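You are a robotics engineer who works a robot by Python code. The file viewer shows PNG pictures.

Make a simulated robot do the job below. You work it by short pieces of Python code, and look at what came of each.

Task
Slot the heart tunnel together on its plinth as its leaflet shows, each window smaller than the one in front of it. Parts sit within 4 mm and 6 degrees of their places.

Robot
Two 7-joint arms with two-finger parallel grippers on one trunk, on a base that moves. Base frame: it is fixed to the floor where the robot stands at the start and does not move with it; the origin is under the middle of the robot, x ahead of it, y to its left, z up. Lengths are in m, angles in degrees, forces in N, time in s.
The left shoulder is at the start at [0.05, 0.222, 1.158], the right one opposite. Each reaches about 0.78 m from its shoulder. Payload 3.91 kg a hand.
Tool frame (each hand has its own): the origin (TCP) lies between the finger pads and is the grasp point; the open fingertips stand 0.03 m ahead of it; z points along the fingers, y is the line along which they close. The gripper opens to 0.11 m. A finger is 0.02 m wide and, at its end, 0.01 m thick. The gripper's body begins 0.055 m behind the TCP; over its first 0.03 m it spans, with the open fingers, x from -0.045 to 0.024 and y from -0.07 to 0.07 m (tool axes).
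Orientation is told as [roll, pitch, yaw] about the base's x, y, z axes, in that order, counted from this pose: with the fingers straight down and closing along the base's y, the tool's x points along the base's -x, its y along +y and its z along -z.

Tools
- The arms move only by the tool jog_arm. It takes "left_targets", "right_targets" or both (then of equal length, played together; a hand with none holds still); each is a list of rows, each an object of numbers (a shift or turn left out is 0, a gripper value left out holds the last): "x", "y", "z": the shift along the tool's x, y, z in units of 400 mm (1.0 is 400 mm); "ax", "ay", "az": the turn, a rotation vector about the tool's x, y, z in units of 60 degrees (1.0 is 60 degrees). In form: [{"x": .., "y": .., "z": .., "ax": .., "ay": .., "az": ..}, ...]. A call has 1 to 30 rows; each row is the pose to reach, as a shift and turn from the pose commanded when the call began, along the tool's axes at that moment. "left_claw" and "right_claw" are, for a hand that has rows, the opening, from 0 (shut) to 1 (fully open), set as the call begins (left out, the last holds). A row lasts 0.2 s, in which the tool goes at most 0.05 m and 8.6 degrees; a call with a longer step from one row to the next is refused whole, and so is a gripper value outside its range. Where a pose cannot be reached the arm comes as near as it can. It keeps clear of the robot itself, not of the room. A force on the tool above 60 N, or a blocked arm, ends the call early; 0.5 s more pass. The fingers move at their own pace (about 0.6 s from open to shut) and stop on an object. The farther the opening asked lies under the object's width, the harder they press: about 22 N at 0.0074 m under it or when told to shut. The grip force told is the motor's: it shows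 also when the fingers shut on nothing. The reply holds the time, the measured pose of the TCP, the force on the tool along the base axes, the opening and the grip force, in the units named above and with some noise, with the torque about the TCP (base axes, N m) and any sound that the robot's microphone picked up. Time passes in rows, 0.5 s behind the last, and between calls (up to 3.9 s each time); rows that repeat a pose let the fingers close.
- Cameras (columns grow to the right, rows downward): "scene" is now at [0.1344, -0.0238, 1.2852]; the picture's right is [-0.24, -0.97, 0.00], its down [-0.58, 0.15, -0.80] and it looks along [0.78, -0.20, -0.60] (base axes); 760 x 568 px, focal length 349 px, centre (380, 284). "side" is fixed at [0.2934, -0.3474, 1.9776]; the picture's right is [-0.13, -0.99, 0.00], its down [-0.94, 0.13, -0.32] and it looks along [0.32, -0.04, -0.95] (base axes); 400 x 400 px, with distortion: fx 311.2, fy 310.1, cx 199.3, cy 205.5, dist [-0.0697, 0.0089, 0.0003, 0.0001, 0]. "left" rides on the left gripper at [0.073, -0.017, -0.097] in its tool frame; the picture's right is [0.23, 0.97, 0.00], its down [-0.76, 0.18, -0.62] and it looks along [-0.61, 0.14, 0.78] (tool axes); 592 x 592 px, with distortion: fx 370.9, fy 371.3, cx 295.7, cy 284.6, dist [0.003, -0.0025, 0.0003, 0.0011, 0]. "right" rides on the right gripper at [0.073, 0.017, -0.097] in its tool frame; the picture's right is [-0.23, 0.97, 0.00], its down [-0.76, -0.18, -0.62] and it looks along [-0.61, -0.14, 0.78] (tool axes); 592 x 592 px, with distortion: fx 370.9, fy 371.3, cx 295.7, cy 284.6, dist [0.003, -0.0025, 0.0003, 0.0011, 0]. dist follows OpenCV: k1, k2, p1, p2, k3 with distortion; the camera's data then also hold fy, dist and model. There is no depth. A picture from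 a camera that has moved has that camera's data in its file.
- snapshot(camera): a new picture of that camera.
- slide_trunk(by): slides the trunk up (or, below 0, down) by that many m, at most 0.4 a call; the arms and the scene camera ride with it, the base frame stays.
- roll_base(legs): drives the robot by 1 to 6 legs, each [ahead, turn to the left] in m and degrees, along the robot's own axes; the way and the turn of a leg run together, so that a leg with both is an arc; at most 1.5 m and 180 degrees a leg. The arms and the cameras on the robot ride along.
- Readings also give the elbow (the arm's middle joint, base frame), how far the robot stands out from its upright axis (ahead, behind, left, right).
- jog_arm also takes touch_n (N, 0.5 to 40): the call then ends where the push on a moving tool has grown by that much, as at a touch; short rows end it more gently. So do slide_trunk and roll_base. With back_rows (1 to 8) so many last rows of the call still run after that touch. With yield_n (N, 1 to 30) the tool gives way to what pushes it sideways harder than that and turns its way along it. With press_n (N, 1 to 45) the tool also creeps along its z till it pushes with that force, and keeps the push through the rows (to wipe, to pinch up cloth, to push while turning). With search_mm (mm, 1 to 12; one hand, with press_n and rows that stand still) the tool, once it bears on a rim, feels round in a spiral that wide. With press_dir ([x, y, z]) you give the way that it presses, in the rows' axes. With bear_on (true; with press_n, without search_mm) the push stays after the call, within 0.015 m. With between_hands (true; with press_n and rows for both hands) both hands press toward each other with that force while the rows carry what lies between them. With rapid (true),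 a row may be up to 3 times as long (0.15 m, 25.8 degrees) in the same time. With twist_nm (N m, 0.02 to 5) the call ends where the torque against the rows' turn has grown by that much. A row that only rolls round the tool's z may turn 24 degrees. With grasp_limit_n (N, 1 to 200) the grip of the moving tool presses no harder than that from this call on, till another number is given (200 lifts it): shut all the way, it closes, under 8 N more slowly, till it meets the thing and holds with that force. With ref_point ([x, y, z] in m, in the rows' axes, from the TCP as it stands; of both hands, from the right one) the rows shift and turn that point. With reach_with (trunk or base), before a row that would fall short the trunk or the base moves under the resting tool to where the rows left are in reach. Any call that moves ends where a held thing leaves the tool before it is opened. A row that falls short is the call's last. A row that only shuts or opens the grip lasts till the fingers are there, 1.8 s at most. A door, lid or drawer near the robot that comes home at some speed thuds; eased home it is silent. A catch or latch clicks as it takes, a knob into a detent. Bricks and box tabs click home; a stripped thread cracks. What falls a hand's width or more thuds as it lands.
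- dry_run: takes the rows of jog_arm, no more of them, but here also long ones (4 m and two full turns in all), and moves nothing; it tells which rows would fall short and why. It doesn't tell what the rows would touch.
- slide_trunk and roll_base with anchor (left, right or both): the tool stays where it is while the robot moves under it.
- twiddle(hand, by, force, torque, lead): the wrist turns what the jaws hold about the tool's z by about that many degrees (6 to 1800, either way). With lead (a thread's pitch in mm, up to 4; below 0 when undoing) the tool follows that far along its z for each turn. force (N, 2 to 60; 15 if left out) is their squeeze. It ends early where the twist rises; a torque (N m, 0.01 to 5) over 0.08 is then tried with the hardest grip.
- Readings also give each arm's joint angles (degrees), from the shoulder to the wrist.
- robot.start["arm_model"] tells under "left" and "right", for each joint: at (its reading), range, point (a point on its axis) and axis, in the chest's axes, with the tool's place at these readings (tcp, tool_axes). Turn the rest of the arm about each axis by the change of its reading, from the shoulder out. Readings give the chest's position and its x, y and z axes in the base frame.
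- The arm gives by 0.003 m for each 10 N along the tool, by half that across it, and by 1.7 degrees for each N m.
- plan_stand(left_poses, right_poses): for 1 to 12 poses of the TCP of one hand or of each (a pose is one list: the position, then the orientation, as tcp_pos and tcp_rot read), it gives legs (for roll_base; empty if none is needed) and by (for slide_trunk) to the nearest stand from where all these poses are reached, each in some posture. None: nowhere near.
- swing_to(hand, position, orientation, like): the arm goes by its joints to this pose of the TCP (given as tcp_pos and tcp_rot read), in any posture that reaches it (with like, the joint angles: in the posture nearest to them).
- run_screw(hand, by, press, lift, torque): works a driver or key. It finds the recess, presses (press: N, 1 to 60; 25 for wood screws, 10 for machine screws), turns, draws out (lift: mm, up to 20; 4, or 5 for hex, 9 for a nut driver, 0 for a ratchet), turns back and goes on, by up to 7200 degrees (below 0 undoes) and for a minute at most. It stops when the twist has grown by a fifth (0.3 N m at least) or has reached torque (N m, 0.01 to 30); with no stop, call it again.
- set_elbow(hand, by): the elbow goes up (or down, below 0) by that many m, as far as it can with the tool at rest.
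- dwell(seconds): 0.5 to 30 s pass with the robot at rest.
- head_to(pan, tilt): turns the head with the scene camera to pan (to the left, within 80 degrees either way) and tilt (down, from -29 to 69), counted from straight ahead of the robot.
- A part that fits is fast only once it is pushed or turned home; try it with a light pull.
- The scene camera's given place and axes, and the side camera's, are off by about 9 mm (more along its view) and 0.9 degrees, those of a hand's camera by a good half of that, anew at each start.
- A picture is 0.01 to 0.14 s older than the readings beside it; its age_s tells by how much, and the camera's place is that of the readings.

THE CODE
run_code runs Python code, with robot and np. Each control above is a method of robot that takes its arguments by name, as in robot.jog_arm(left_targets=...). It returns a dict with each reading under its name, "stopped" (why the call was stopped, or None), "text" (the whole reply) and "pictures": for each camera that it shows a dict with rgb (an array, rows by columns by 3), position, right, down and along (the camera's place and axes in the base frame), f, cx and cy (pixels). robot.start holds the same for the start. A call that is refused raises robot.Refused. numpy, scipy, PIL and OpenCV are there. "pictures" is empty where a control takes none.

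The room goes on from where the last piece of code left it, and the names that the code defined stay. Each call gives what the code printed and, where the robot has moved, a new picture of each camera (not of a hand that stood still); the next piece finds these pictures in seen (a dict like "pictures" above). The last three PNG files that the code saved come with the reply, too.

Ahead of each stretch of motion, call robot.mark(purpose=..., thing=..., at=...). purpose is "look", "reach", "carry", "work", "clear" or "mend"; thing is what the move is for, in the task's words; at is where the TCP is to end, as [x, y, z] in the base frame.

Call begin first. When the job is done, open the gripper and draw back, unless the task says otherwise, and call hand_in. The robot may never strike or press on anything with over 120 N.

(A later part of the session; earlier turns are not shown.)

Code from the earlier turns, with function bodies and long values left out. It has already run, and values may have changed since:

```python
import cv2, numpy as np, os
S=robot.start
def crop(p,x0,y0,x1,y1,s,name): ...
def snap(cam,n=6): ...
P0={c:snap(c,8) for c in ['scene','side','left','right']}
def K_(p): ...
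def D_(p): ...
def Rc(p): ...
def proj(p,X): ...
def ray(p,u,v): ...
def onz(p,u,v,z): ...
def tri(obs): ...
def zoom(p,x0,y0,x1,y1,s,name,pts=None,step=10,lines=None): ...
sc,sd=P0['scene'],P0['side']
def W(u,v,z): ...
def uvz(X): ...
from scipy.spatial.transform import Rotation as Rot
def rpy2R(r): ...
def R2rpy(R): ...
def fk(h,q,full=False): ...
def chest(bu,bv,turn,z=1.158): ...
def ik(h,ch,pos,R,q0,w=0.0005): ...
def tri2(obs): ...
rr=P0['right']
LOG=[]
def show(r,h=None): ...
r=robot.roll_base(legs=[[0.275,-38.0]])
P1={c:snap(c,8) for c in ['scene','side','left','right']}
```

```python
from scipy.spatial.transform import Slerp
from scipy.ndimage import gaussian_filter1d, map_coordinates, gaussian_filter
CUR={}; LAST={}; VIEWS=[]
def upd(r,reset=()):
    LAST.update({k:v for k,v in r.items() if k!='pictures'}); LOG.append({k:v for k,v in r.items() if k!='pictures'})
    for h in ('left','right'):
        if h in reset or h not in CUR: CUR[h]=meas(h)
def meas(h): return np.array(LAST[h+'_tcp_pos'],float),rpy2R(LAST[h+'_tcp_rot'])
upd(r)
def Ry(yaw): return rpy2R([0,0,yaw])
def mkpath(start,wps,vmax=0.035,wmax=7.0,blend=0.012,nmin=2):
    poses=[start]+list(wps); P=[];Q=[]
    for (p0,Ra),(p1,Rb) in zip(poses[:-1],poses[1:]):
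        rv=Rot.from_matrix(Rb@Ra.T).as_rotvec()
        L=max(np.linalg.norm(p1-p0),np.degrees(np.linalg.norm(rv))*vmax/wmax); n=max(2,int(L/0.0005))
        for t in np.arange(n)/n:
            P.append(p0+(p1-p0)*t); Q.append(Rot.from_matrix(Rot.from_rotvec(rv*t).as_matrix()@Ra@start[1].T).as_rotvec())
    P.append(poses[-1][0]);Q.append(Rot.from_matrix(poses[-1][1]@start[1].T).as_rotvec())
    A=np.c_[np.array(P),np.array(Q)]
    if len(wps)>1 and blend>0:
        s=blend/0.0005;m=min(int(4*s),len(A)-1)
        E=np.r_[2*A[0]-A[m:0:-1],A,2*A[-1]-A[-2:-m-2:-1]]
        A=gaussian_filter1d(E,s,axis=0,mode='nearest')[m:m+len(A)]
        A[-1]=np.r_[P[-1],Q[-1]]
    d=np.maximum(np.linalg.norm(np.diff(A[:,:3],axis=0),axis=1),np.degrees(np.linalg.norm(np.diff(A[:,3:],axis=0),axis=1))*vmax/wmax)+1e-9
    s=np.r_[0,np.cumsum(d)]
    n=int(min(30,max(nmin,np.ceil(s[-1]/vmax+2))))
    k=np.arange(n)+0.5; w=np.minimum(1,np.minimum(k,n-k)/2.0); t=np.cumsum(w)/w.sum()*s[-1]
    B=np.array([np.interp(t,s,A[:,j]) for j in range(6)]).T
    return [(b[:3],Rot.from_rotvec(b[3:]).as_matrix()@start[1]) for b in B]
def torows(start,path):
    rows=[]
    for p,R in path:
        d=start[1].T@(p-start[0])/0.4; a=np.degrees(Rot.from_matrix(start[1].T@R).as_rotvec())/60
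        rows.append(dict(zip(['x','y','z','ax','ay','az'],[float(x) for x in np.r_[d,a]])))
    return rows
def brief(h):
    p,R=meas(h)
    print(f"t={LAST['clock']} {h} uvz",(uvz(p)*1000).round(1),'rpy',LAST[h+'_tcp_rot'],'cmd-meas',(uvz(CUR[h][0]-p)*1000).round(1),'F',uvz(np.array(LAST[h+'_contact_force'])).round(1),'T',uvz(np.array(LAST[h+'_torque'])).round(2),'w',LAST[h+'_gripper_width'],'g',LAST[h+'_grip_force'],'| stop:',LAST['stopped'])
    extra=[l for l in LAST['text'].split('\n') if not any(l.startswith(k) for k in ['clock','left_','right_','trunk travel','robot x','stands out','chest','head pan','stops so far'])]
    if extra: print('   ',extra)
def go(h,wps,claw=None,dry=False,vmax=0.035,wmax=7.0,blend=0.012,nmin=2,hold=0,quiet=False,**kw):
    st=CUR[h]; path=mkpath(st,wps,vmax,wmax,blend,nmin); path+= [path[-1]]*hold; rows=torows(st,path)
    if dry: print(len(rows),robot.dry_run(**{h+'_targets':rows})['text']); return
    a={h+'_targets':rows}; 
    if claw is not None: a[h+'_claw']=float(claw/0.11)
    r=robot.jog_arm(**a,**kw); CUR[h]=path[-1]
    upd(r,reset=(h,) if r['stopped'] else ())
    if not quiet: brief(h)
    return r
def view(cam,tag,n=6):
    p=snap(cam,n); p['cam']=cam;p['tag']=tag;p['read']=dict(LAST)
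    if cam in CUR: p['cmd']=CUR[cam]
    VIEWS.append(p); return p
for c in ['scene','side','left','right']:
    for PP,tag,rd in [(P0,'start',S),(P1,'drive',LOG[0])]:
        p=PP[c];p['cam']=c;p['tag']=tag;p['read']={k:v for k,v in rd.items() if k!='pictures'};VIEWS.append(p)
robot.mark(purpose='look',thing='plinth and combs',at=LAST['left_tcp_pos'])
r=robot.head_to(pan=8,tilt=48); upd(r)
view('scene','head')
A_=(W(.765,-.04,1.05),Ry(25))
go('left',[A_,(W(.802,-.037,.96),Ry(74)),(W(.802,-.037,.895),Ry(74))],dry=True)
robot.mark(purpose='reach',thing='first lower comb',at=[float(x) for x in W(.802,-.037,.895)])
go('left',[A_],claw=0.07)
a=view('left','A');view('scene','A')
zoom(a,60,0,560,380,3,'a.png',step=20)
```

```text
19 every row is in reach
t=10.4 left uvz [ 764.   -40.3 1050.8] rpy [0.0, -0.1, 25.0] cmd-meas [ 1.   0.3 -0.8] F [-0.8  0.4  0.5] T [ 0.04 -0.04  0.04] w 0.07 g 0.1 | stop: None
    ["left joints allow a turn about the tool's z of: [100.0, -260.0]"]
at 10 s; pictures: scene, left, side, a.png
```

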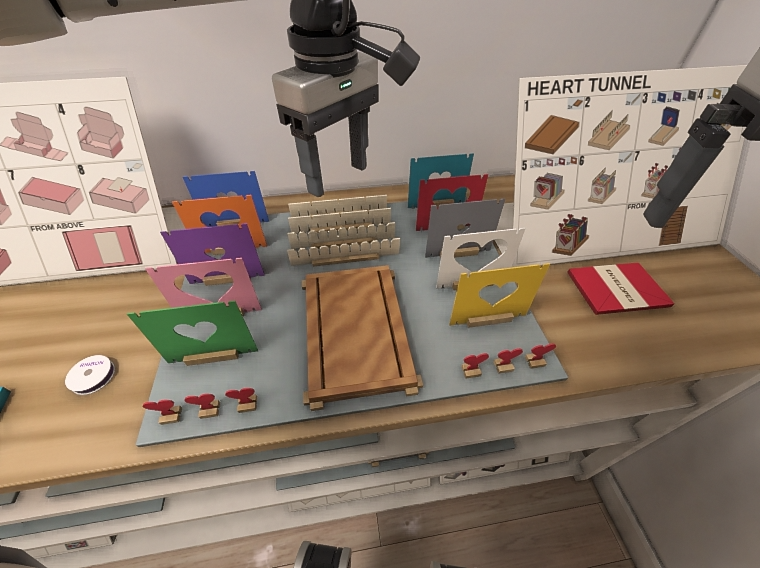

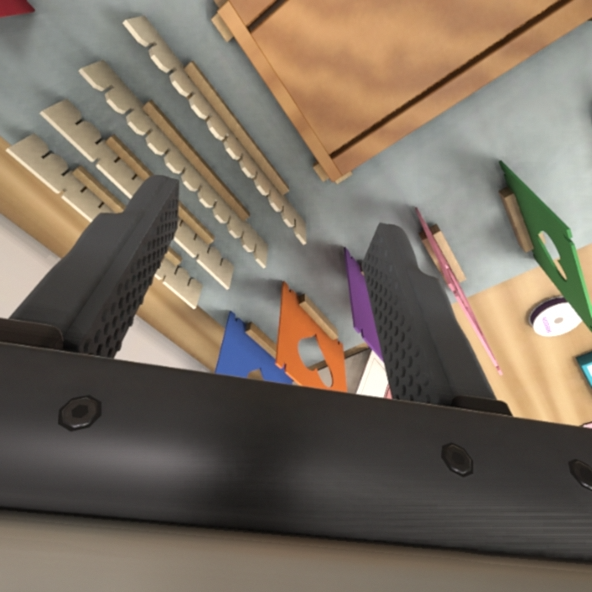

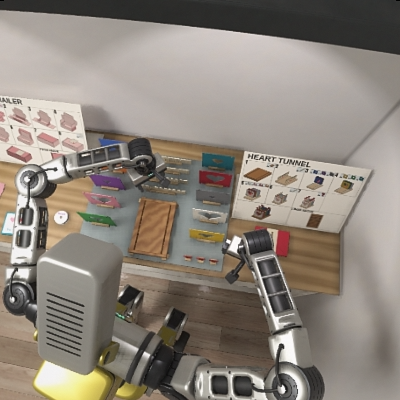

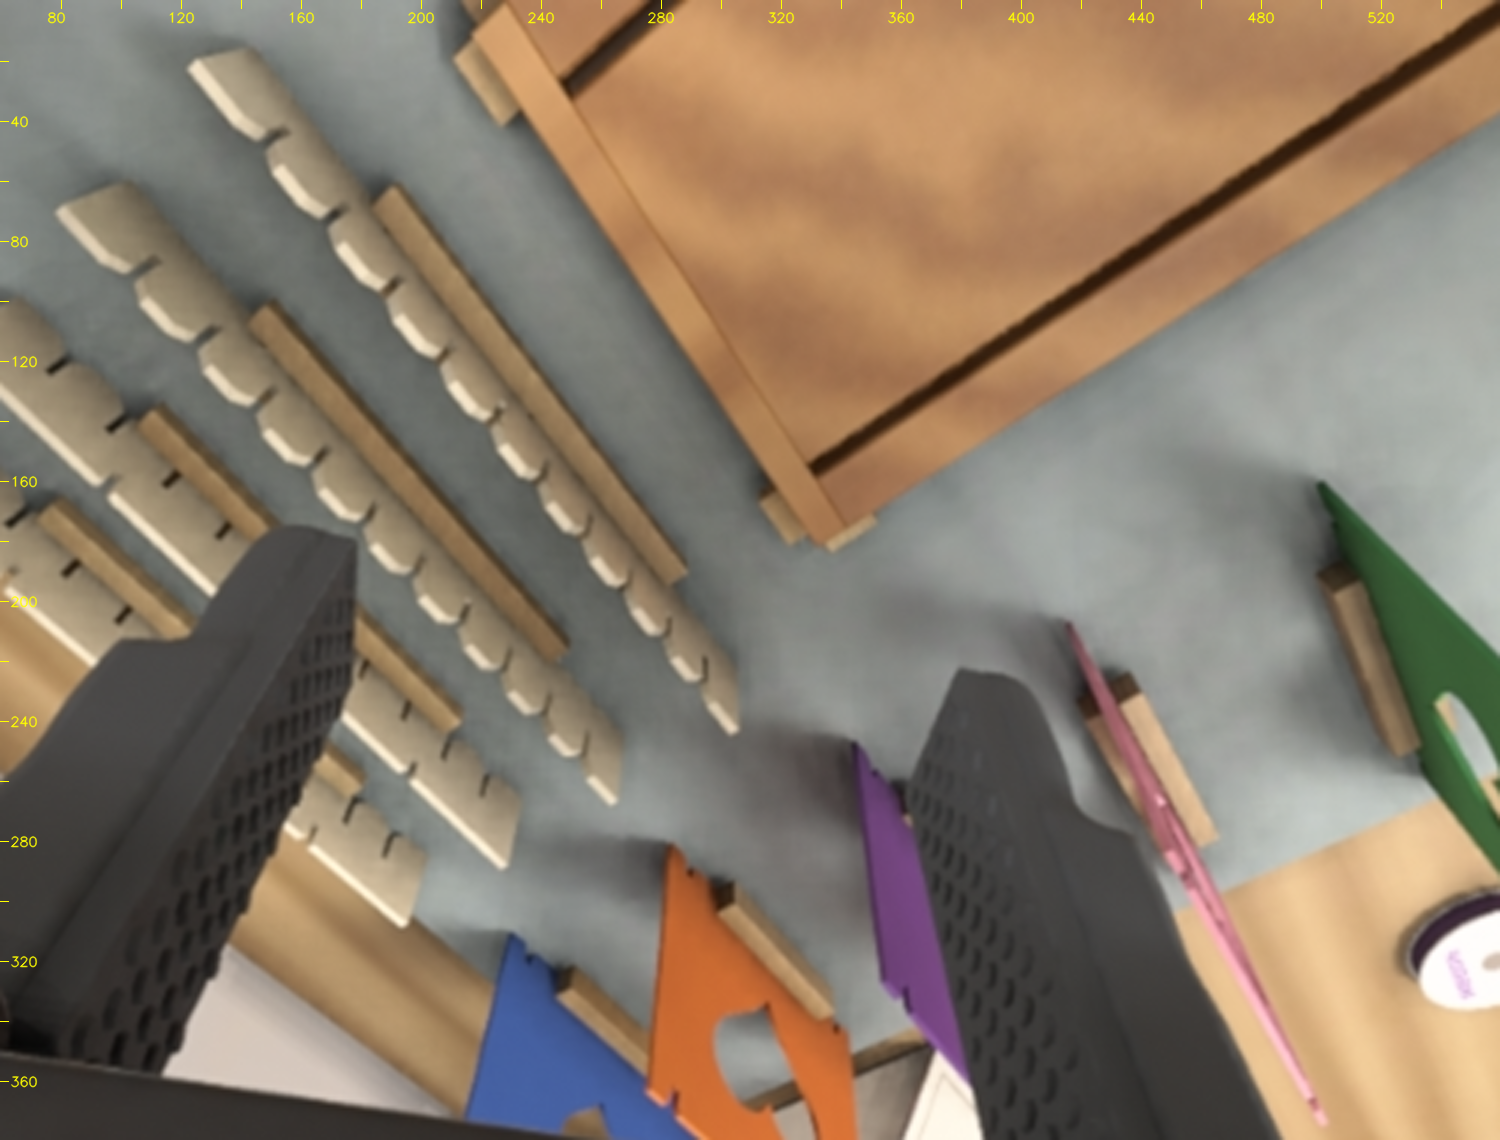

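```python
for p in VIEWS:
    if p['cam'] in('left','right'):
        h=p['cam'];t=np.array(p['read'][h+'_tcp_pos']);R=rpy2R(p['read'][h+'_tcp_rot'])
        print(h,p['tag'],(R.T@(p['position']-t)*1000).round(1),(Rc(p)@R).round(4).ravel())
        q=p['read'][h+'_joint angles'];a_,b_=fk(h,q);Rb=np.array(p['read']['chest axes']).T
        print('     fk',((Rb@a_+np.array(p['read']['chest position'])-t)*1000).round(1),R2rpy(Rb@b_).round(2),p['read'][h+'_tcp_rot'])
    if p['cam']=='scene': print('scene',p['tag'],p['position'],p['along'],p['read']['chest position'],p['read']['robot x, y, heading'])
sh=[p for p in VIEWS if p['cam']=='scene'][-1]
zoom(sh,120,290,290,450,8,'a.png')
zoom(sh,420,140,580,390,5,'b.png')
zoom(a,70,0,230,150,8,'c.png')
```

```text
scene start [ 0.1344 -0.0238  1.2852] [ 0.7778 -0.1962 -0.597 ] [0.0016, 0.0009, 1.159] [0.0005, -0.0028, 0.1]
scene drive [ 0.3302 -0.162   1.2852] [ 0.5442 -0.5894 -0.597 ] [0.2314, -0.0689, 1.1576] [0.2337, -0.0683, -33.3]
left start [ 72.2 -16.5 -98. ] [ 0.2273  0.9738 -0.0002 -0.7619  0.1777 -0.6229 -0.6065  0.1418  0.7823]
     fk [1.2 1.4 1.5] [-0.02 -0.05  0.12] [0.0, 0.0, 0.0]
left drive [ 72.9 -16.8 -97.7] [ 0.2268  0.9739  0.0009 -0.76    0.1775 -0.6252 -0.6091  0.1411  0.7805]
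     fk [ 0.2 -0.5 -0.2] [  0.03   0.04 -33.09] [0.0, 0.1, -33.1]
right start [ 71.6  18.  -95.9] [-0.2301  0.9732 -0.0003 -0.762  -0.1804 -0.622  -0.6054 -0.1429  0.783 ]
     fk [2.3 1.  1.9] [-0.01 -0.12  0.02] [0.0, -0.1, 0.1]
right drive [ 72.7  18.2 -95.7] [-0.2276  0.9738  0.002  -0.7619 -0.1768 -0.6231 -0.6064 -0.1433  0.7822]
     fk [ 0.5  0.6 -0.3] [  0.1    0.02 -33.17] [0.1, 0.0, -33.1]
scene head [ 0.3432 -0.1277  1.2669] [ 0.6055 -0.2852 -0.743 ] [0.2314, -0.0689, 1.1576] [0.2337, -0.0683, -33.3]
left A [ 70.8 -17.4 -97.5] [ 0.2276  0.9738 -0.0002 -0.7628  0.1782 -0.6216 -0.6052  0.1416  0.7834]
     fk [-0.6  0.3  1.3] [-0.    0.03 25.01] [0.0, -0.1, 25.0]
scene A [ 0.3433 -0.1278  1.2662] [ 0.6055 -0.285  -0.7431] [0.2301, -0.0681, 1.158] [0.2337, -0.0683, -33.3]
at 10 s; pictures: a.png, b.png, c.png
```

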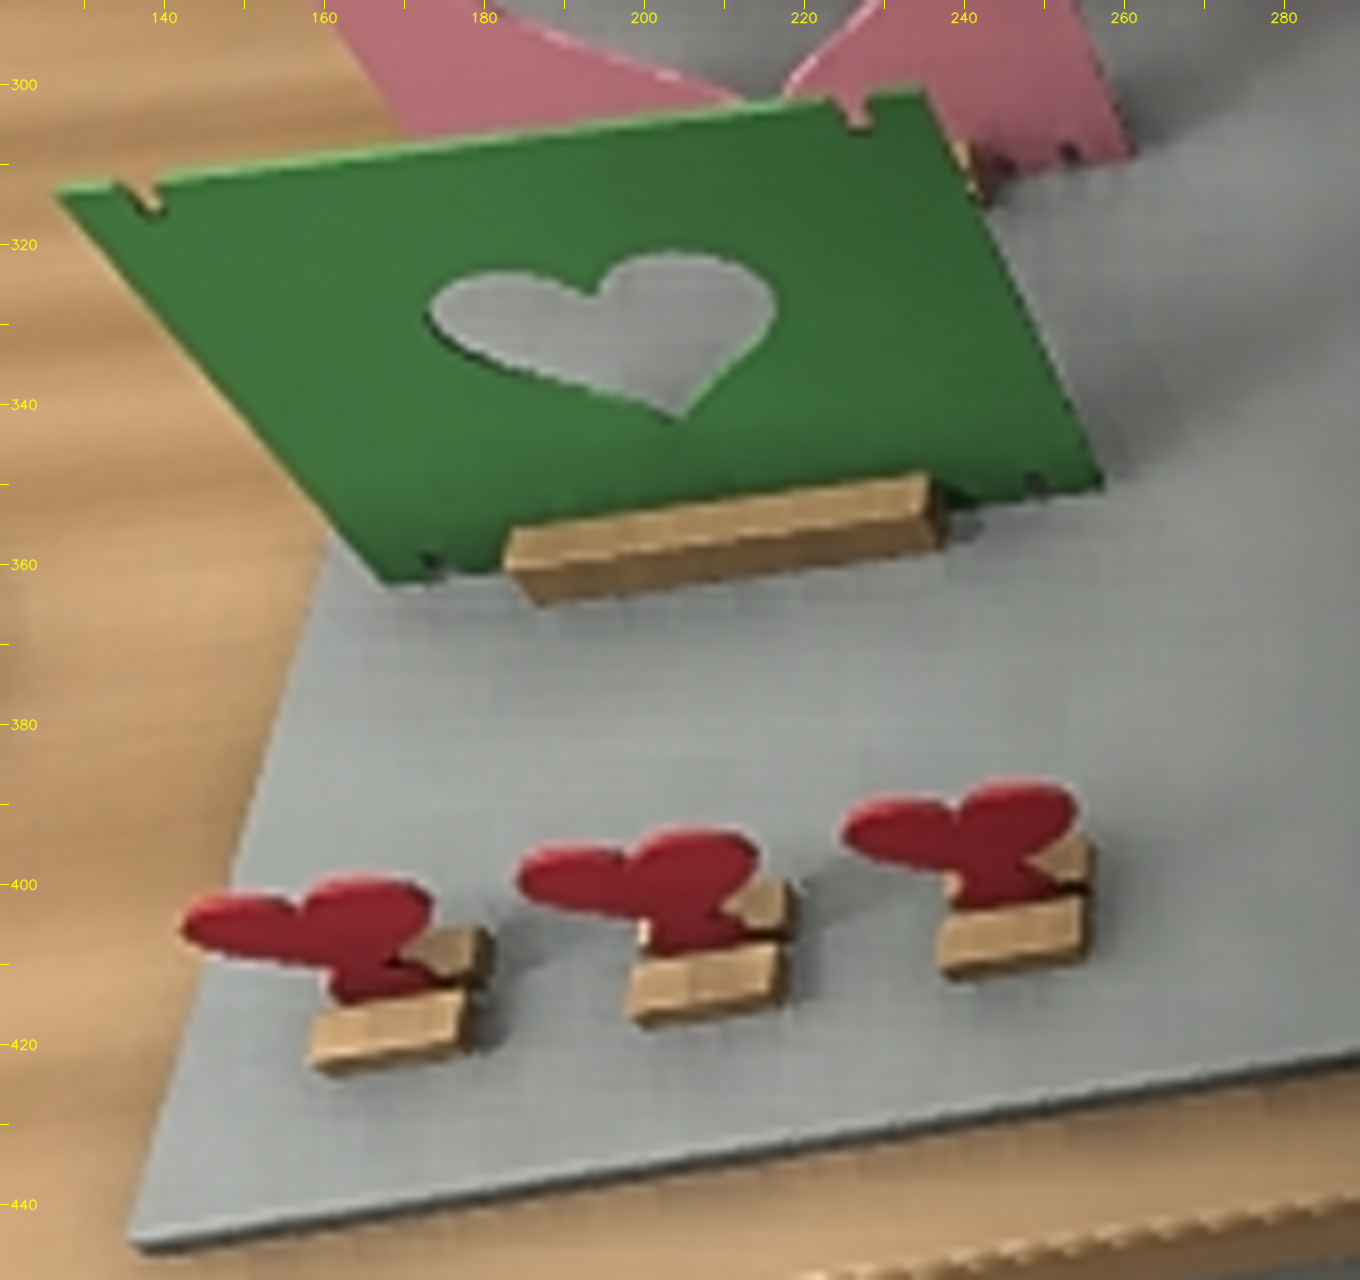

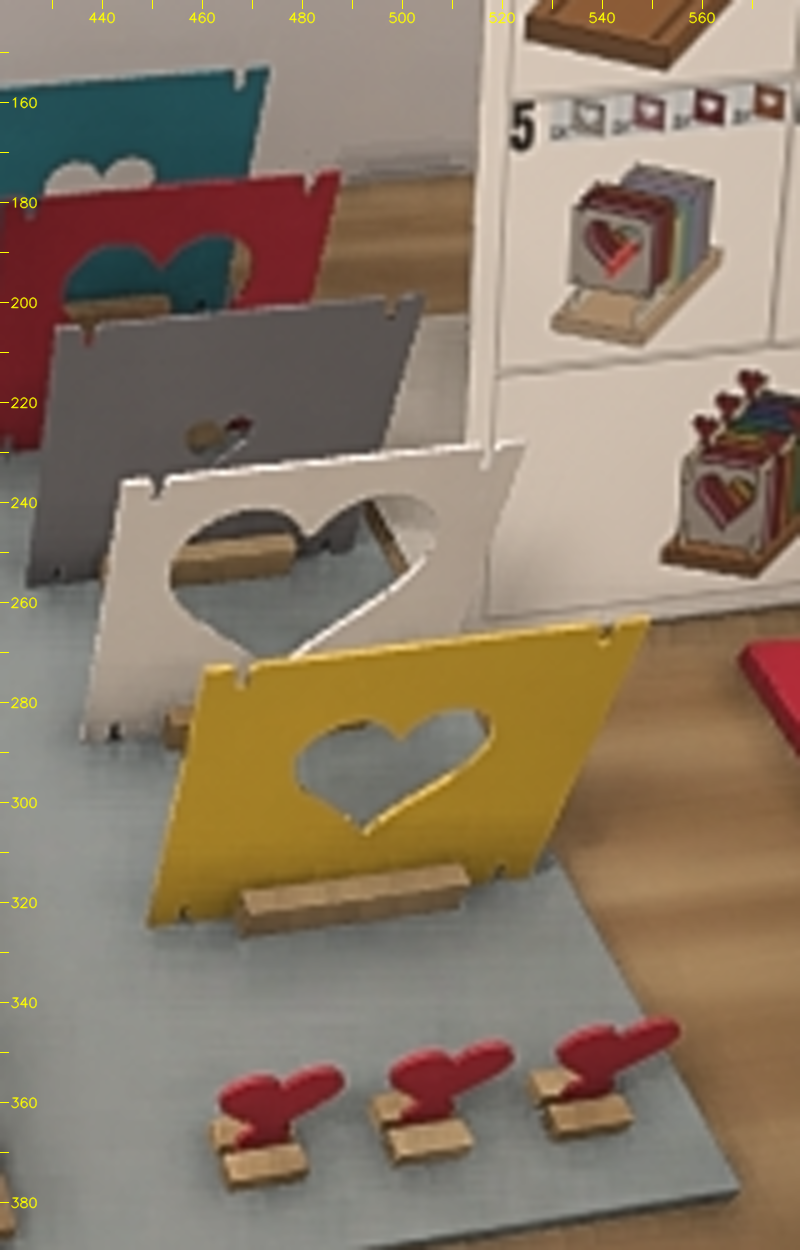

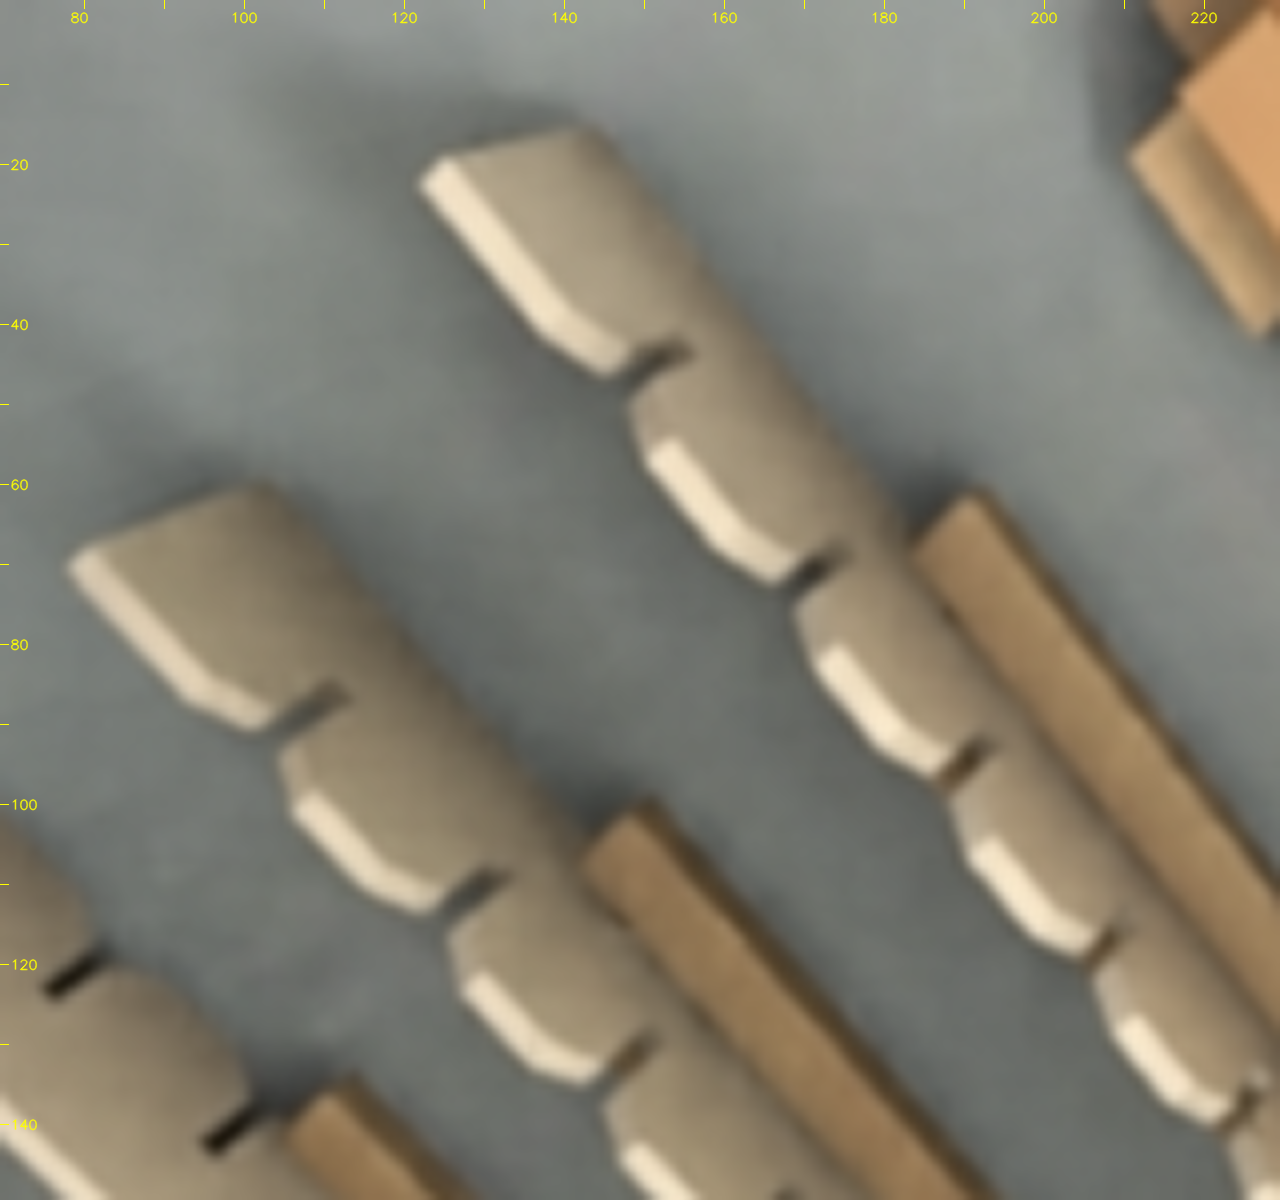

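```python
src=r'''
import numpy as np, cv2
from scipy.spatial.transform import Rotation as Rot
from scipy.ndimage import map_coordinates, gaussian_filter
PAR={};SIG={};PRI={}
def par(n,v,s): PAR[n]=float(v);PRI[n]=float(v);SIG[n]=s
def rotv(v):
    v=np.radians(np.asarray(v,float));t=np.linalg.norm(v)
    if t<1e-12: return np.eye(3)
    k=v/t;Kx=np.array([[0,-k[2],k[1]],[k[2],0,-k[0]],[-k[1],k[0],0]]);return np.eye(3)+np.sin(t)*Kx+(1-np.cos(t))*Kx@Kx
def kitT(P): return rotv([0,0,P['kyaw']]),np.array([P['kx'],P['ky'],P['kz']])
def rect(a,b,c,d): return np.array([[a,c],[b,c],[b,d],[a,d]],float)
def slots(xs,w,d,c,ch,top,sgn):
    o=[]
    for x in xs:
        o+=[[x-w/2-c,top],[x-w/2,top+sgn*ch],[x-w/2,top+sgn*d],[x+w/2,top+sgn*d],[x+w/2,top+sgn*ch],[x+w/2+c,top]]
    return o
def heart(w,h,n=24):
    t=(np.arange(n)+0.0)/n*2*np.pi
    x=np.sin(t)**3;y=(13*np.cos(t)-5*np.cos(2*t)-2*np.cos(3*t)-np.cos(4*t)+17)/28.9
    return np.c_[x*w/2,y*h]
def shape(kind,P):
    if kind=='lc':
        L=P['cL']/2;H=P['lcH'];xs=(np.arange(10)-4.5)*P['pitch']
        return np.array([[-L,0],[L,0],[L,H]]+slots(xs,P['sw'],P['lcD'],P['lcC'],P['lcCh'],H,-1)[::-1]+[[-L,H]]),P['th']
    if kind=='uc':
        L=P['cL']/2;H=P['ucH'];xs=(np.arange(10)-4.5)*P['pitch'];hs=np.array([-1,0,1])*P['hp']
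        return np.array([[-L,0]]+slots(xs,P['sw'],P['ucD'],P['ucC'],P['ucCh'],0,1)+[[L,0],[L,H]]+slots(hs,P['sw'],P['hsD'],P['hsC'],P['hsCh'],H,-1)[::-1]+[[-L,H]]),P['th']
    if kind=='pan':
        L=P['pW']/2;H=P['pH'];xs=np.array([-1,1])*P['gs']/2
        return np.array([[-L,0]]+slots(xs,P['sw'],P['pDb'],P['pC'],P['pCh'],0,1)+[[L,0],[L,H]]+slots(xs,P['sw'],P['pDt'],P['pC'],P['pCh'],H,-1)[::-1]+[[-L,H]]),P['th']
    if kind=='hrt':
        h=heart(P['hW'],P['hH']-P['hZ'],32)+[0,P['hZ']];s=P['stW']/2
        k=[i for i in range(32) if not(abs(h[i,0])<s and 8<i<24)];a=[i for i in k if i<16];b=[i for i in k if i>16]
        zj=np.interp(s,h[16:8:-1,0],h[16:8:-1,1])
        mid=[[s,zj],[s,0]]+slots([0],P['sw'],P['hD'],P['pC'],P['pCh'],0,1)[::-1]+[[-s,0],[-s,zj]]
        return np.array(list(h[a])+mid+list(h[b]))[::-1],P['th']
RV=np.array([[0,0,1.],[1,0,0],[0,1,0]])   # poly x -> v, y -> z, normal -> u
RU=np.array([[1.,0,0],[0,0,-1],[0,1,0]])  # poly x -> u, y -> z, normal -> -v
PANS=['green','pink','purple','orange','blue','yellow','white','grey','red','teal']
KIND={**{n:'pan' for n in PANS},'c1':'lc','c2':'lc','c3':'uc','c4':'uc',**{'h%d'%i:'hrt' for i in range(6)}}
STATE={n:n for n in KIND}   # part -> pose key
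BASE={}
def addpose(key,pos,base,s=(1,2,.1,.1,1.5,.3)):
    BASE[key]=base
    for k,v,ss in zip('xyzabc',list(pos)+[0,0,0],s): par(key+'.'+k,v,ss)
def pose(key,P): return rotv([P[key+'.a'],P[key+'.b'],P[key+'.c']])@BASE[key],np.array([P[key+'.x'],P[key+'.y'],P[key+'.z']])
def statics(P):
    o=[];I=np.eye(3)
    def box(n,a,b,c,d,z0,z1,R=I,t=np.zeros(3)): o.append((n,rect(a,b,c,d),z1-z0,R,t+R@np.array([0,0,(z0+z1)/2])))
    box('mat',P['m0'],P['m1'],P['mv']-P['mW']/2,P['mv']+P['mW']/2,-P['mT'],0)
    Rp=rotv([0,0,P['plyaw']]);tp=np.array([P['plu'],P['plv'],0]);L=P['plL']/2;Wd=P['plW']/2;H=P['plH']
    box('plinth',-L,L,-Wd,Wd,0,H,Rp,tp)
    for s in(1,-1): box('groove',-P['gL']/2,P['gL']/2,s*P['gs']/2-P['gw']/2,s*P['gs']/2+P['gw']/2,H+0.01,H+0.02,Rp,tp)
    def rails(u,v,L,H):
        for s in(1,-1):
            a,b=sorted([u+s*P['rg']/2,u+s*(P['rg']/2+P['rw'])]);box('rail',a,b,v-L/2,v+L/2,0,H)
    for k in range(5):
        for s in(1,-1): rails(P['pu0']+k*P['pdu'],s*P['pv'],P['prL'],P['prH'])
    for k in range(4): rails(P['cu0']+k*P['cdu'],0,P['crL'],P['crH'])
    for k in range(3):
        for s in(1,-1): rails(P['hu0'],s*(P['pv']+(k-1)*P['hdv']),P['hrL'],P['hrH'])
    return o
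HE={}
def camnom(p):
    M=np.array([p['right'],p['down'],p['along']],float);u,s,vt=np.linalg.svd(M);return (u@vt).T,np.array(p['position'])*1000
def tcp_of(p):
    Rc,tc=p['nom'];Rh,th=HE[p['cam']];R=Rc@Rh.T;return R,tc-R@th
def held_kit(p,key,P):
    Rk,tk=kitT(P);Rt,tt=p['hands'][key.split('@')[1]];R,t=pose(key,P);return Rk.T@Rt@R,Rk.T@(Rt@t+tt-tk)
def prisms(p,P,cache):
    if 'st' not in cache: cache['st']=statics(P);cache['sh']={k:shape(k,P) for k in('lc','uc','pan','hrt')}
    o=list(cache['st'])
    for n,key in p['state'].items():
        poly,th=cache['sh'][KIND[n]]
        if '@' in key: R,t=held_kit(p,key,P)
        else:
            if key not in cache: cache[key]=pose(key,P)
            R,t=cache[key]
        o.append((n,poly,th,R,t))
    return o
def verts(prs):
    o=[]
    for n,poly,th,R,t in prs:
        A=poly@R[:,:2].T+t;d=R[:,2]*th/2;o+=[A+d,A-d]
    return np.concatenate(o)
def camkit(p,P):
    R,t=p['nom'];c=p['cam'];i=p['id']
    g=lambda pre:(rotv([P[pre+'.a'],P[pre+'.b'],P[pre+'.c']]),np.array([P[pre+'.x'],P[pre+'.y'],P[pre+'.z']]))
    R1,t1=g(c);R2,t2=g('v%d'%i)
    t=t+R@t1;R=R@R1;t=t+t2;R=R2@R
    Rk,tk=kitT(P);return Rk.T@R,Rk.T@(t-tk)
def pix(p,Y,P):
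    x=Y[:,0]/Y[:,2];y=Y[:,1]/Y[:,2];c=p['cam']
    if 'dist' in p:
        k1,k2,p1,p2,_=p['dist'];r2=x*x+y*y;f=1+k1*r2+k2*r2*r2
        x,y=x*f+2*p1*x*y+p2*(r2+2*x*x),y*f+p1*(r2+2*y*y)+2*p2*x*y
    s=1+P[c+'.f']/100
    return np.c_[x*p['f']*s+p['cx']+P[c+'.cx'],y*p.get('fy',p['f'])*s+p['cy']+P[c+'.cy']]
def pk(p,X,P=None):
    P=P or PAR;R,t=camkit(p,P);return pix(p,(np.atleast_2d(X)-t)@R,P)
def inpoly(poly,q):
    x,y=q[:,0,None],q[:,1,None];a=poly;b=np.roll(poly,-1,0)
    c=((a[:,1]>y)!=(b[:,1]>y))&(x<(b[:,0]-a[:,0])*(y-a[:,1])/(b[:,1]-a[:,1]+1e-12)+a[:,0]);return c.sum(1)%2==1
def hit(pr,C,X,eps=0.6):
    n,poly,th,R,t=pr;c=(C-t)@R;x=(X-t)@R;d=x-c;L=np.linalg.norm(d,axis=1)
    lo=np.r_[poly.min(0),-th/2];hi=np.r_[poly.max(0),th/2]
    with np.errstate(all='ignore'): t1=(lo-c)/d;t2=(hi-c)/d
    a=np.maximum(np.minimum(t1,t2).max(1),0);b=np.minimum(np.maximum(t1,t2).min(1),1-eps/L)
    m=b>a+1e-7
    if len(poly)>4 and m.any():
        idx=np.where(m)[0];ok=np.zeros(len(idx),bool)
        for f in(0.02,0.25,0.5,0.75,0.98): ok|=inpoly(poly,(c+d[idx]*(a[idx]+(b[idx]-a[idx])*f)[:,None])[:,:2])
        m[idx]=ok
    return m
def gripper_prisms(p,P):
    o=[];Rk,tk=kitT(P)
    for h,(R,t) in p['hands'].items():
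        w=p['read'][h+'_gripper_width']*500;Rg=Rk.T@R;tg=Rk.T@(t-tk)
        def box(a,b,c,d,z0,z1): o.append(('grip',rect(a,b,c,d),z1-z0,Rg,tg+Rg@np.array([0,0,(z0+z1)/2])))
        for s in(1,-1):
            box(-12.5,12.5,*sorted([s*(w-2),s*(w+13)]),5,32.5);box(-13,13,*sorted([s*(w-2),s*(w+19)]),-60,8)
        box(-47,27,-75,75,-110,-53)
        if p['cam']!=h: box(-50,50,-50,50,-260,-110);box(45,100,-45,45,-135,-75)
    return o
def samples(p,P,step=4.0):
    prs=prisms(p,P,{});Vx=verts(prs);R,C=camkit(p,P);Y=(Vx-C)@R;good=Y[:,2]>20
    uv=pix(p,np.where(good[:,None],Y,[0,0,1.]),P);Hh,Ww=p['rgb'].shape[:2]
    A=[];B=[];F=[];N=[];off=0
    for k,(n,poly,th,Rp,t) in enumerate(prs):
        m=len(poly);c=(C-t)@Rp;e=np.roll(poly,-1,0)-poly;nr=np.c_[e[:,1],-e[:,0]]
        if np.sum(poly[:,0]*np.roll(poly[:,1],-1)-poly[:,1]*np.roll(poly[:,0],-1))<0: nr=-nr
        wall=np.sum((c[:2]-poly)*nr,1)>0;top=c[2]>th/2;bot=c[2]<-th/2
        E=[]
        for i in range(m):
            j=(i+1)%m
            if n=='groove': E.append((i,j));continue
            if n=='mat' and i in(1,): continue
            if top or wall[i]: E.append((i,j))
            if (bot or wall[i]) and n not in('rail','plinth'): E.append((m+i,m+j))
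            if (wall[i] or wall[i-1]) and n!='mat' and (KIND.get(n)!='hrt'): E.append((i,m+i))
        for a,b in E:
            a+=off;b+=off
            if not(good[a] or good[b]): continue
            l=np.linalg.norm(uv[a]-uv[b]) if good[a] and good[b] else 1500
            if l<(2.5 if KIND.get(n)=='hrt' else 4): continue
            q=int(min(max(1,(l-3)/step),200 if n in KIND else 120));fs=(np.arange(q)+.5)/q
            if l>6: fs=(1.5+fs*(l-3))/l
            A+=[a]*q;B+=[b]*q;F+=list(fs);N+=[k]*q
        off+=2*m
    A,B,F,N=map(np.array,(A,B,F,N));X=Vx[A]+(Vx[B]-Vx[A])*F[:,None];Y=(X-C)@R
    m=(Y[:,2]>20)&(np.abs(Y[:,0]/Y[:,2])<1.2)&(np.abs(Y[:,1]/Y[:,2])<1.0)
    q=pix(p,np.where(m[:,None],Y,[0,0,1.]),P);m&=(q[:,0]>5)&(q[:,0]<Ww-6)&(q[:,1]>5)&(q[:,1]<Hh-6)
    A,B,F,N,X,q=A[m],B[m],F[m],N[m],X[m],q[m]
    vis=np.ones(len(A),bool)
    for pr in prs+gripper_prisms(p,P):
        if pr[0] in('groove','mat'): continue
        idx=np.where(vis)[0];vis[idx[hit(pr,C,X[idx])]]=False
    if 'mask' in p: vis&=~p['mask'][q[:,1].astype(int),q[:,0].astype(int)]
    A,B,F,N,X,q=A[vis],B[vis],F[vis],N[vis],X[vis],q[vis]
    d=Vx[B]-Vx[A];d/=np.linalg.norm(d,axis=1)[:,None];tn=pix(p,(X+d*.1-C)@R,P)-q;tn/=np.linalg.norm(tn,axis=1)[:,None]
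    return dict(A=A,B=B,F=F,name=np.array([prs[k][0] for k in N]),q=q,n=np.c_[-tn[:,1],tn[:,0]],t=tn)
def measure(p,P,rng=2.0,gmin=5,clear=2.2):
    s=samples(p,P);q,n,t=s['q'],s['n'],s['t']
    if 'sm' not in p: p['sm']=gaussian_filter(p['rgbf'],(0.6,0.6,0))
    ds=np.arange(-rng-1,rng+1.01,0.25);prof=0
    for o in(-1,0,1):
        c=q[:,None]+n[:,None]*ds[None,:,None]+t[:,None]*o
        prof=prof+np.stack([map_coordinates(p['sm'][...,k],[c[...,1],c[...,0]],order=1,mode='nearest') for k in range(3)],-1)/3
    g=np.linalg.norm(prof[:,4:]-prof[:,:-4],axis=2);dd=ds[2:-2]
    pkm=(g[:,1:-1]>=g[:,:-2])&(g[:,1:-1]>g[:,2:]);sc=np.where(pkm,g[:,1:-1]*np.exp(-.5*(dd[1:-1]/(rng*0.7))**2),0)
    i=sc.argmax(1)+1;r=np.arange(len(i));g0,g1,g2=g[r,i-1],g[r,i],g[r,i+1]
    ok=(sc.max(1)>0)&(g1>gmin);off=dd[i]+0.25*np.clip(0.5*(g0-g2)/(g0-2*g1+g2-1e-9),-1,1)
    # drop edges that have another model edge close beside them
    from scipy.spatial import cKDTree
    pr=cKDTree(q).query_pairs(4.0,output_type='ndarray');near=np.zeros(len(q),bool)
    if len(pr):
        a,b=pr.T;dn=np.abs(np.sum((q[a]-q[b])*n[a],1));same=(s['A'][a]==s['A'][b])&(s['B'][a]==s['B'][b])
        bad=(~same)&(dn<clear)&(np.abs(np.sum(n[a]*n[b],1))>0.93)&~((s['B'][a]==s['A'][b])|(s['A'][a]==s['B'][b]))
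        near[a[bad]]=True;near[b[bad]]=True
    s['w']=np.minimum(1,g1/20)*np.where(near,0.3,1)*ok;s['m']=q+n*off[:,None];s['off']=off
    k=s['w']>0;p['obs']={a:b[k] for a,b in s.items()};p['all']=s
def resid(p,P,cache):
    o=p['obs'];Vx=verts(prisms(p,P,cache));X=Vx[o['A']]+(Vx[o['B']]-Vx[o['A']])*o['F'][:,None]
    return np.sum((pk(p,X,P)-o['m'])*o['n'],1)
def reg(p,i,sp=0.15,sr=0.03):
    p['id']=i;p['nom']=camnom(p);p['state']=dict(STATE)
    for k in 'xyz': par('v%d.%s'%(i,k),0,sp)
    for k in 'abc': par('v%d.%s'%(i,k),0,sr)
def solve(views,free,it=1,c=0.5,sig=1.0):
    free=list(free)
    for _ in range(it):
        P=dict(PAR);ca={};r0=[resid(p,P,ca) for p in views];J=[np.zeros((len(r),len(free))) for r in r0]
        for j,n in enumerate(free):
            P[n]+=0.01;cb={};pre=n.split('.')[0] if '.' in n else None
            for i,p in enumerate(views):
                if pre:
                    if pre in('left','right','scene','side'):
                        if pre!=p['cam']: continue
                    elif pre[0]=='v' and pre[1:].isdigit():
                        if int(pre[1:])!=p['id']: continue
                    elif pre not in p['state'].values() or not np.any(p['obs']['name']==[a for a,b in p['state'].items() if b==pre][0]): continue
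                    if 'st' not in cb: cb['st']=ca['st'];cb['sh']=ca['sh']
                J[i][:,j]=(resid(p,P,cb)-r0[i])/0.01
            P[n]=PAR[n]
        r=np.concatenate(r0);J=np.concatenate(J);w0=np.concatenate([p['obs']['w']*p.get('wt',1) for p in views])
        s=np.array([SIG[n] for n in free]);x0=np.array([PAR[n]-PRI[n] for n in free]);dx=np.zeros(len(free))
        for k in range(8):
            w=w0/(1+((r+J@dx)/c)**2)/sig**2;H=J.T@(J*w[:,None])+np.diag(1/s**2);dx=-np.linalg.solve(H,J.T@(w*r)+x0/s**2)
        for n,d in zip(free,dx): PAR[n]+=d
    sd=np.sqrt(np.diag(np.linalg.inv(H)))
    return dict(zip(free,sd))
def stats(views):
    for p in views:
        r=resid(p,PAR,{});g=p['obs']['w']>0.5;print(p['id'],p['cam'],p['tag'],len(r),'med %.2f'%np.median(np.abs(r[g])),'corr',[round(PAR['v%d.%s'%(p['id'],k)],2) for k in 'xyzabc'])
def overlay(p,x0,y0,x1,y1,s,name):
    from PIL import Image
    c=cv2.resize(np.ascontiguousarray(p['rgb'][y0:y1,x0:x1]),None,fx=s,fy=s,interpolation=cv2.INTER_CUBIC);S=samples(p,PAR,2.5)
    for q,t in zip(S['q'],S['t']):
        a=((q-t*.6-[x0,y0]+.5)*s-.5)*16;b=((q+t*.6-[x0,y0]+.5)*s-.5)*16
        cv2.line(c,tuple(int(x) for x in a),tuple(int(x) for x in b),(0,255,255),1,cv2.LINE_AA,4)
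    Image.fromarray(c).save(name)
'''
open('model.py','w').write(src); exec(src)
k0=W(.649,-.0365,.848)*1000
par('kx',k0[0],15);par('ky',k0[1],15);par('kz',848,10);par('kyaw',-16,2)
for n,v,s in [('cL',191,3),('lcH',32,3),('ucH',32,3),('pitch',17.3,.5),('sw',3.5,.3),('th',3,.3),('lcD',18,3),('lcC',3,1),('lcCh',4,1),('ucD',18,3),('ucC',3,1),('ucCh',4,1),('hp',52,2),('hsD',8,3),('hsC',1,.7),('hsCh',2,.7),
 ('pW',120,2),('pH',104,3),('gs',100,2),('pDb',6,2),('pDt',6,2),('pC',1,.7),('pCh',2,.7),('hW',34,3),('hH',45,4),('hZ',15,4),('stW',16,2),('hD',8,.1),
 ('m0',-120,5),('m1',305,.1),('mv',0,2),('mW',539,6),('mT',4,1),('plu',0,1),('plv',0,1),('plyaw',0,.3),('plL',212,5),('plW',136,4),('plH',19,3),('gL',192,3),('gw',4,.7),
 ('rg',3.6,.4),('rw',8,2),('pu0',-12,4),('pdu',75,1),('pv',198,3),('prL',70,4),('prH',10,3),('cu0',153,4),('cdu',43.5,1),('crL',115,4),('crH',10,3),('hu0',-82,4),('hdv',45,2),('hrL',20,3),('hrH',8,3)]: par(n,v,s)
for i,n in enumerate(PANS): addpose(n,[-12+75*(i%5),198 if i<5 else -198,0],RV,(3,3,.05,.05,1.5,.3))
for i in range(4): addpose('c%d'%(i+1),[153+43.5*i,0,0],RV,(3,2,.05,.05,1.5,.3))
for i,v in enumerate([243,198,153,-153,-198,-243]): addpose('h%d'%i,[-82,v,0],RV,(4,3,.05,.1,2,.5))
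for c,sp,sr in [('left',4,.5),('right',4,.5),('scene',8,.9),('side',8,.9)]:
    for k in 'xyz': par(c+'.'+k,0,sp)
    for k in 'abc': par(c+'.'+k,0,sr)
    par(c+'.f',0,.1);par(c+'.cx',0,.5);par(c+'.cy',0,.5)
def he_update():
    for h in('left','right'):
        Rs=[];ts=[]
        for p in VIEWS:
            if p['cam']==h:
                t=np.array(p['read'][h+'_tcp_pos'])*1000;R=rpy2R(p['read'][h+'_tcp_rot']);Rn,tn=camnom(p);Rs.append(R.T@Rn);ts.append(R.T@(tn-t))
        sg=-1 if h=='left' else 1
        HE[h]=(Rot.from_matrix(Rs).mean().as_matrix(),(np.sum(ts,0)+3*np.array([72.7,17.1*sg,-97]))/(len(ts)+3))
he_update();print(HE)
def sethands(p):
    p['hands']={h:(rpy2R(p['read'][h+'_tcp_rot']),np.array(p['read'][h+'_tcp_pos'])*1000) for h in('left','right')}
    if p['cam'] in HE: p['hands'][p['cam']]=tcp_of(p)
for i,p in enumerate(VIEWS): reg(p,i);sethands(p);print(i,p['cam'],p['tag'])
overlay(VIEWS[9],0,0,592,400,2.5,'a.png');overlay(VIEWS[10],120,140,580,460,3,'b.png');overlay(VIEWS[5],0,0,592,350,2.5,'c.png')
```

```text
{'left': (array([[ 0.2272, -0.7616, -0.6069],
       [ 0.9738,  0.1778,  0.1415],
       [ 0.0002, -0.6232,  0.7821]]), array([ 72.3367, -17.0093, -97.3661])), 'right': (array([[-0.2288, -0.7619, -0.6059],
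       [ 0.9735, -0.1786, -0.1431],
       [ 0.0008, -0.6225,  0.7826]]), array([ 72.4703,  17.5096, -96.5187]))}
0 scene start
1 scene drive
2 side start
3 side drive
4 left start
5 left drive
6 right start
7 right drive
8 scene head
9 left A
10 scene A
at 10 s; pictures: a.png, b.png, c.png
```

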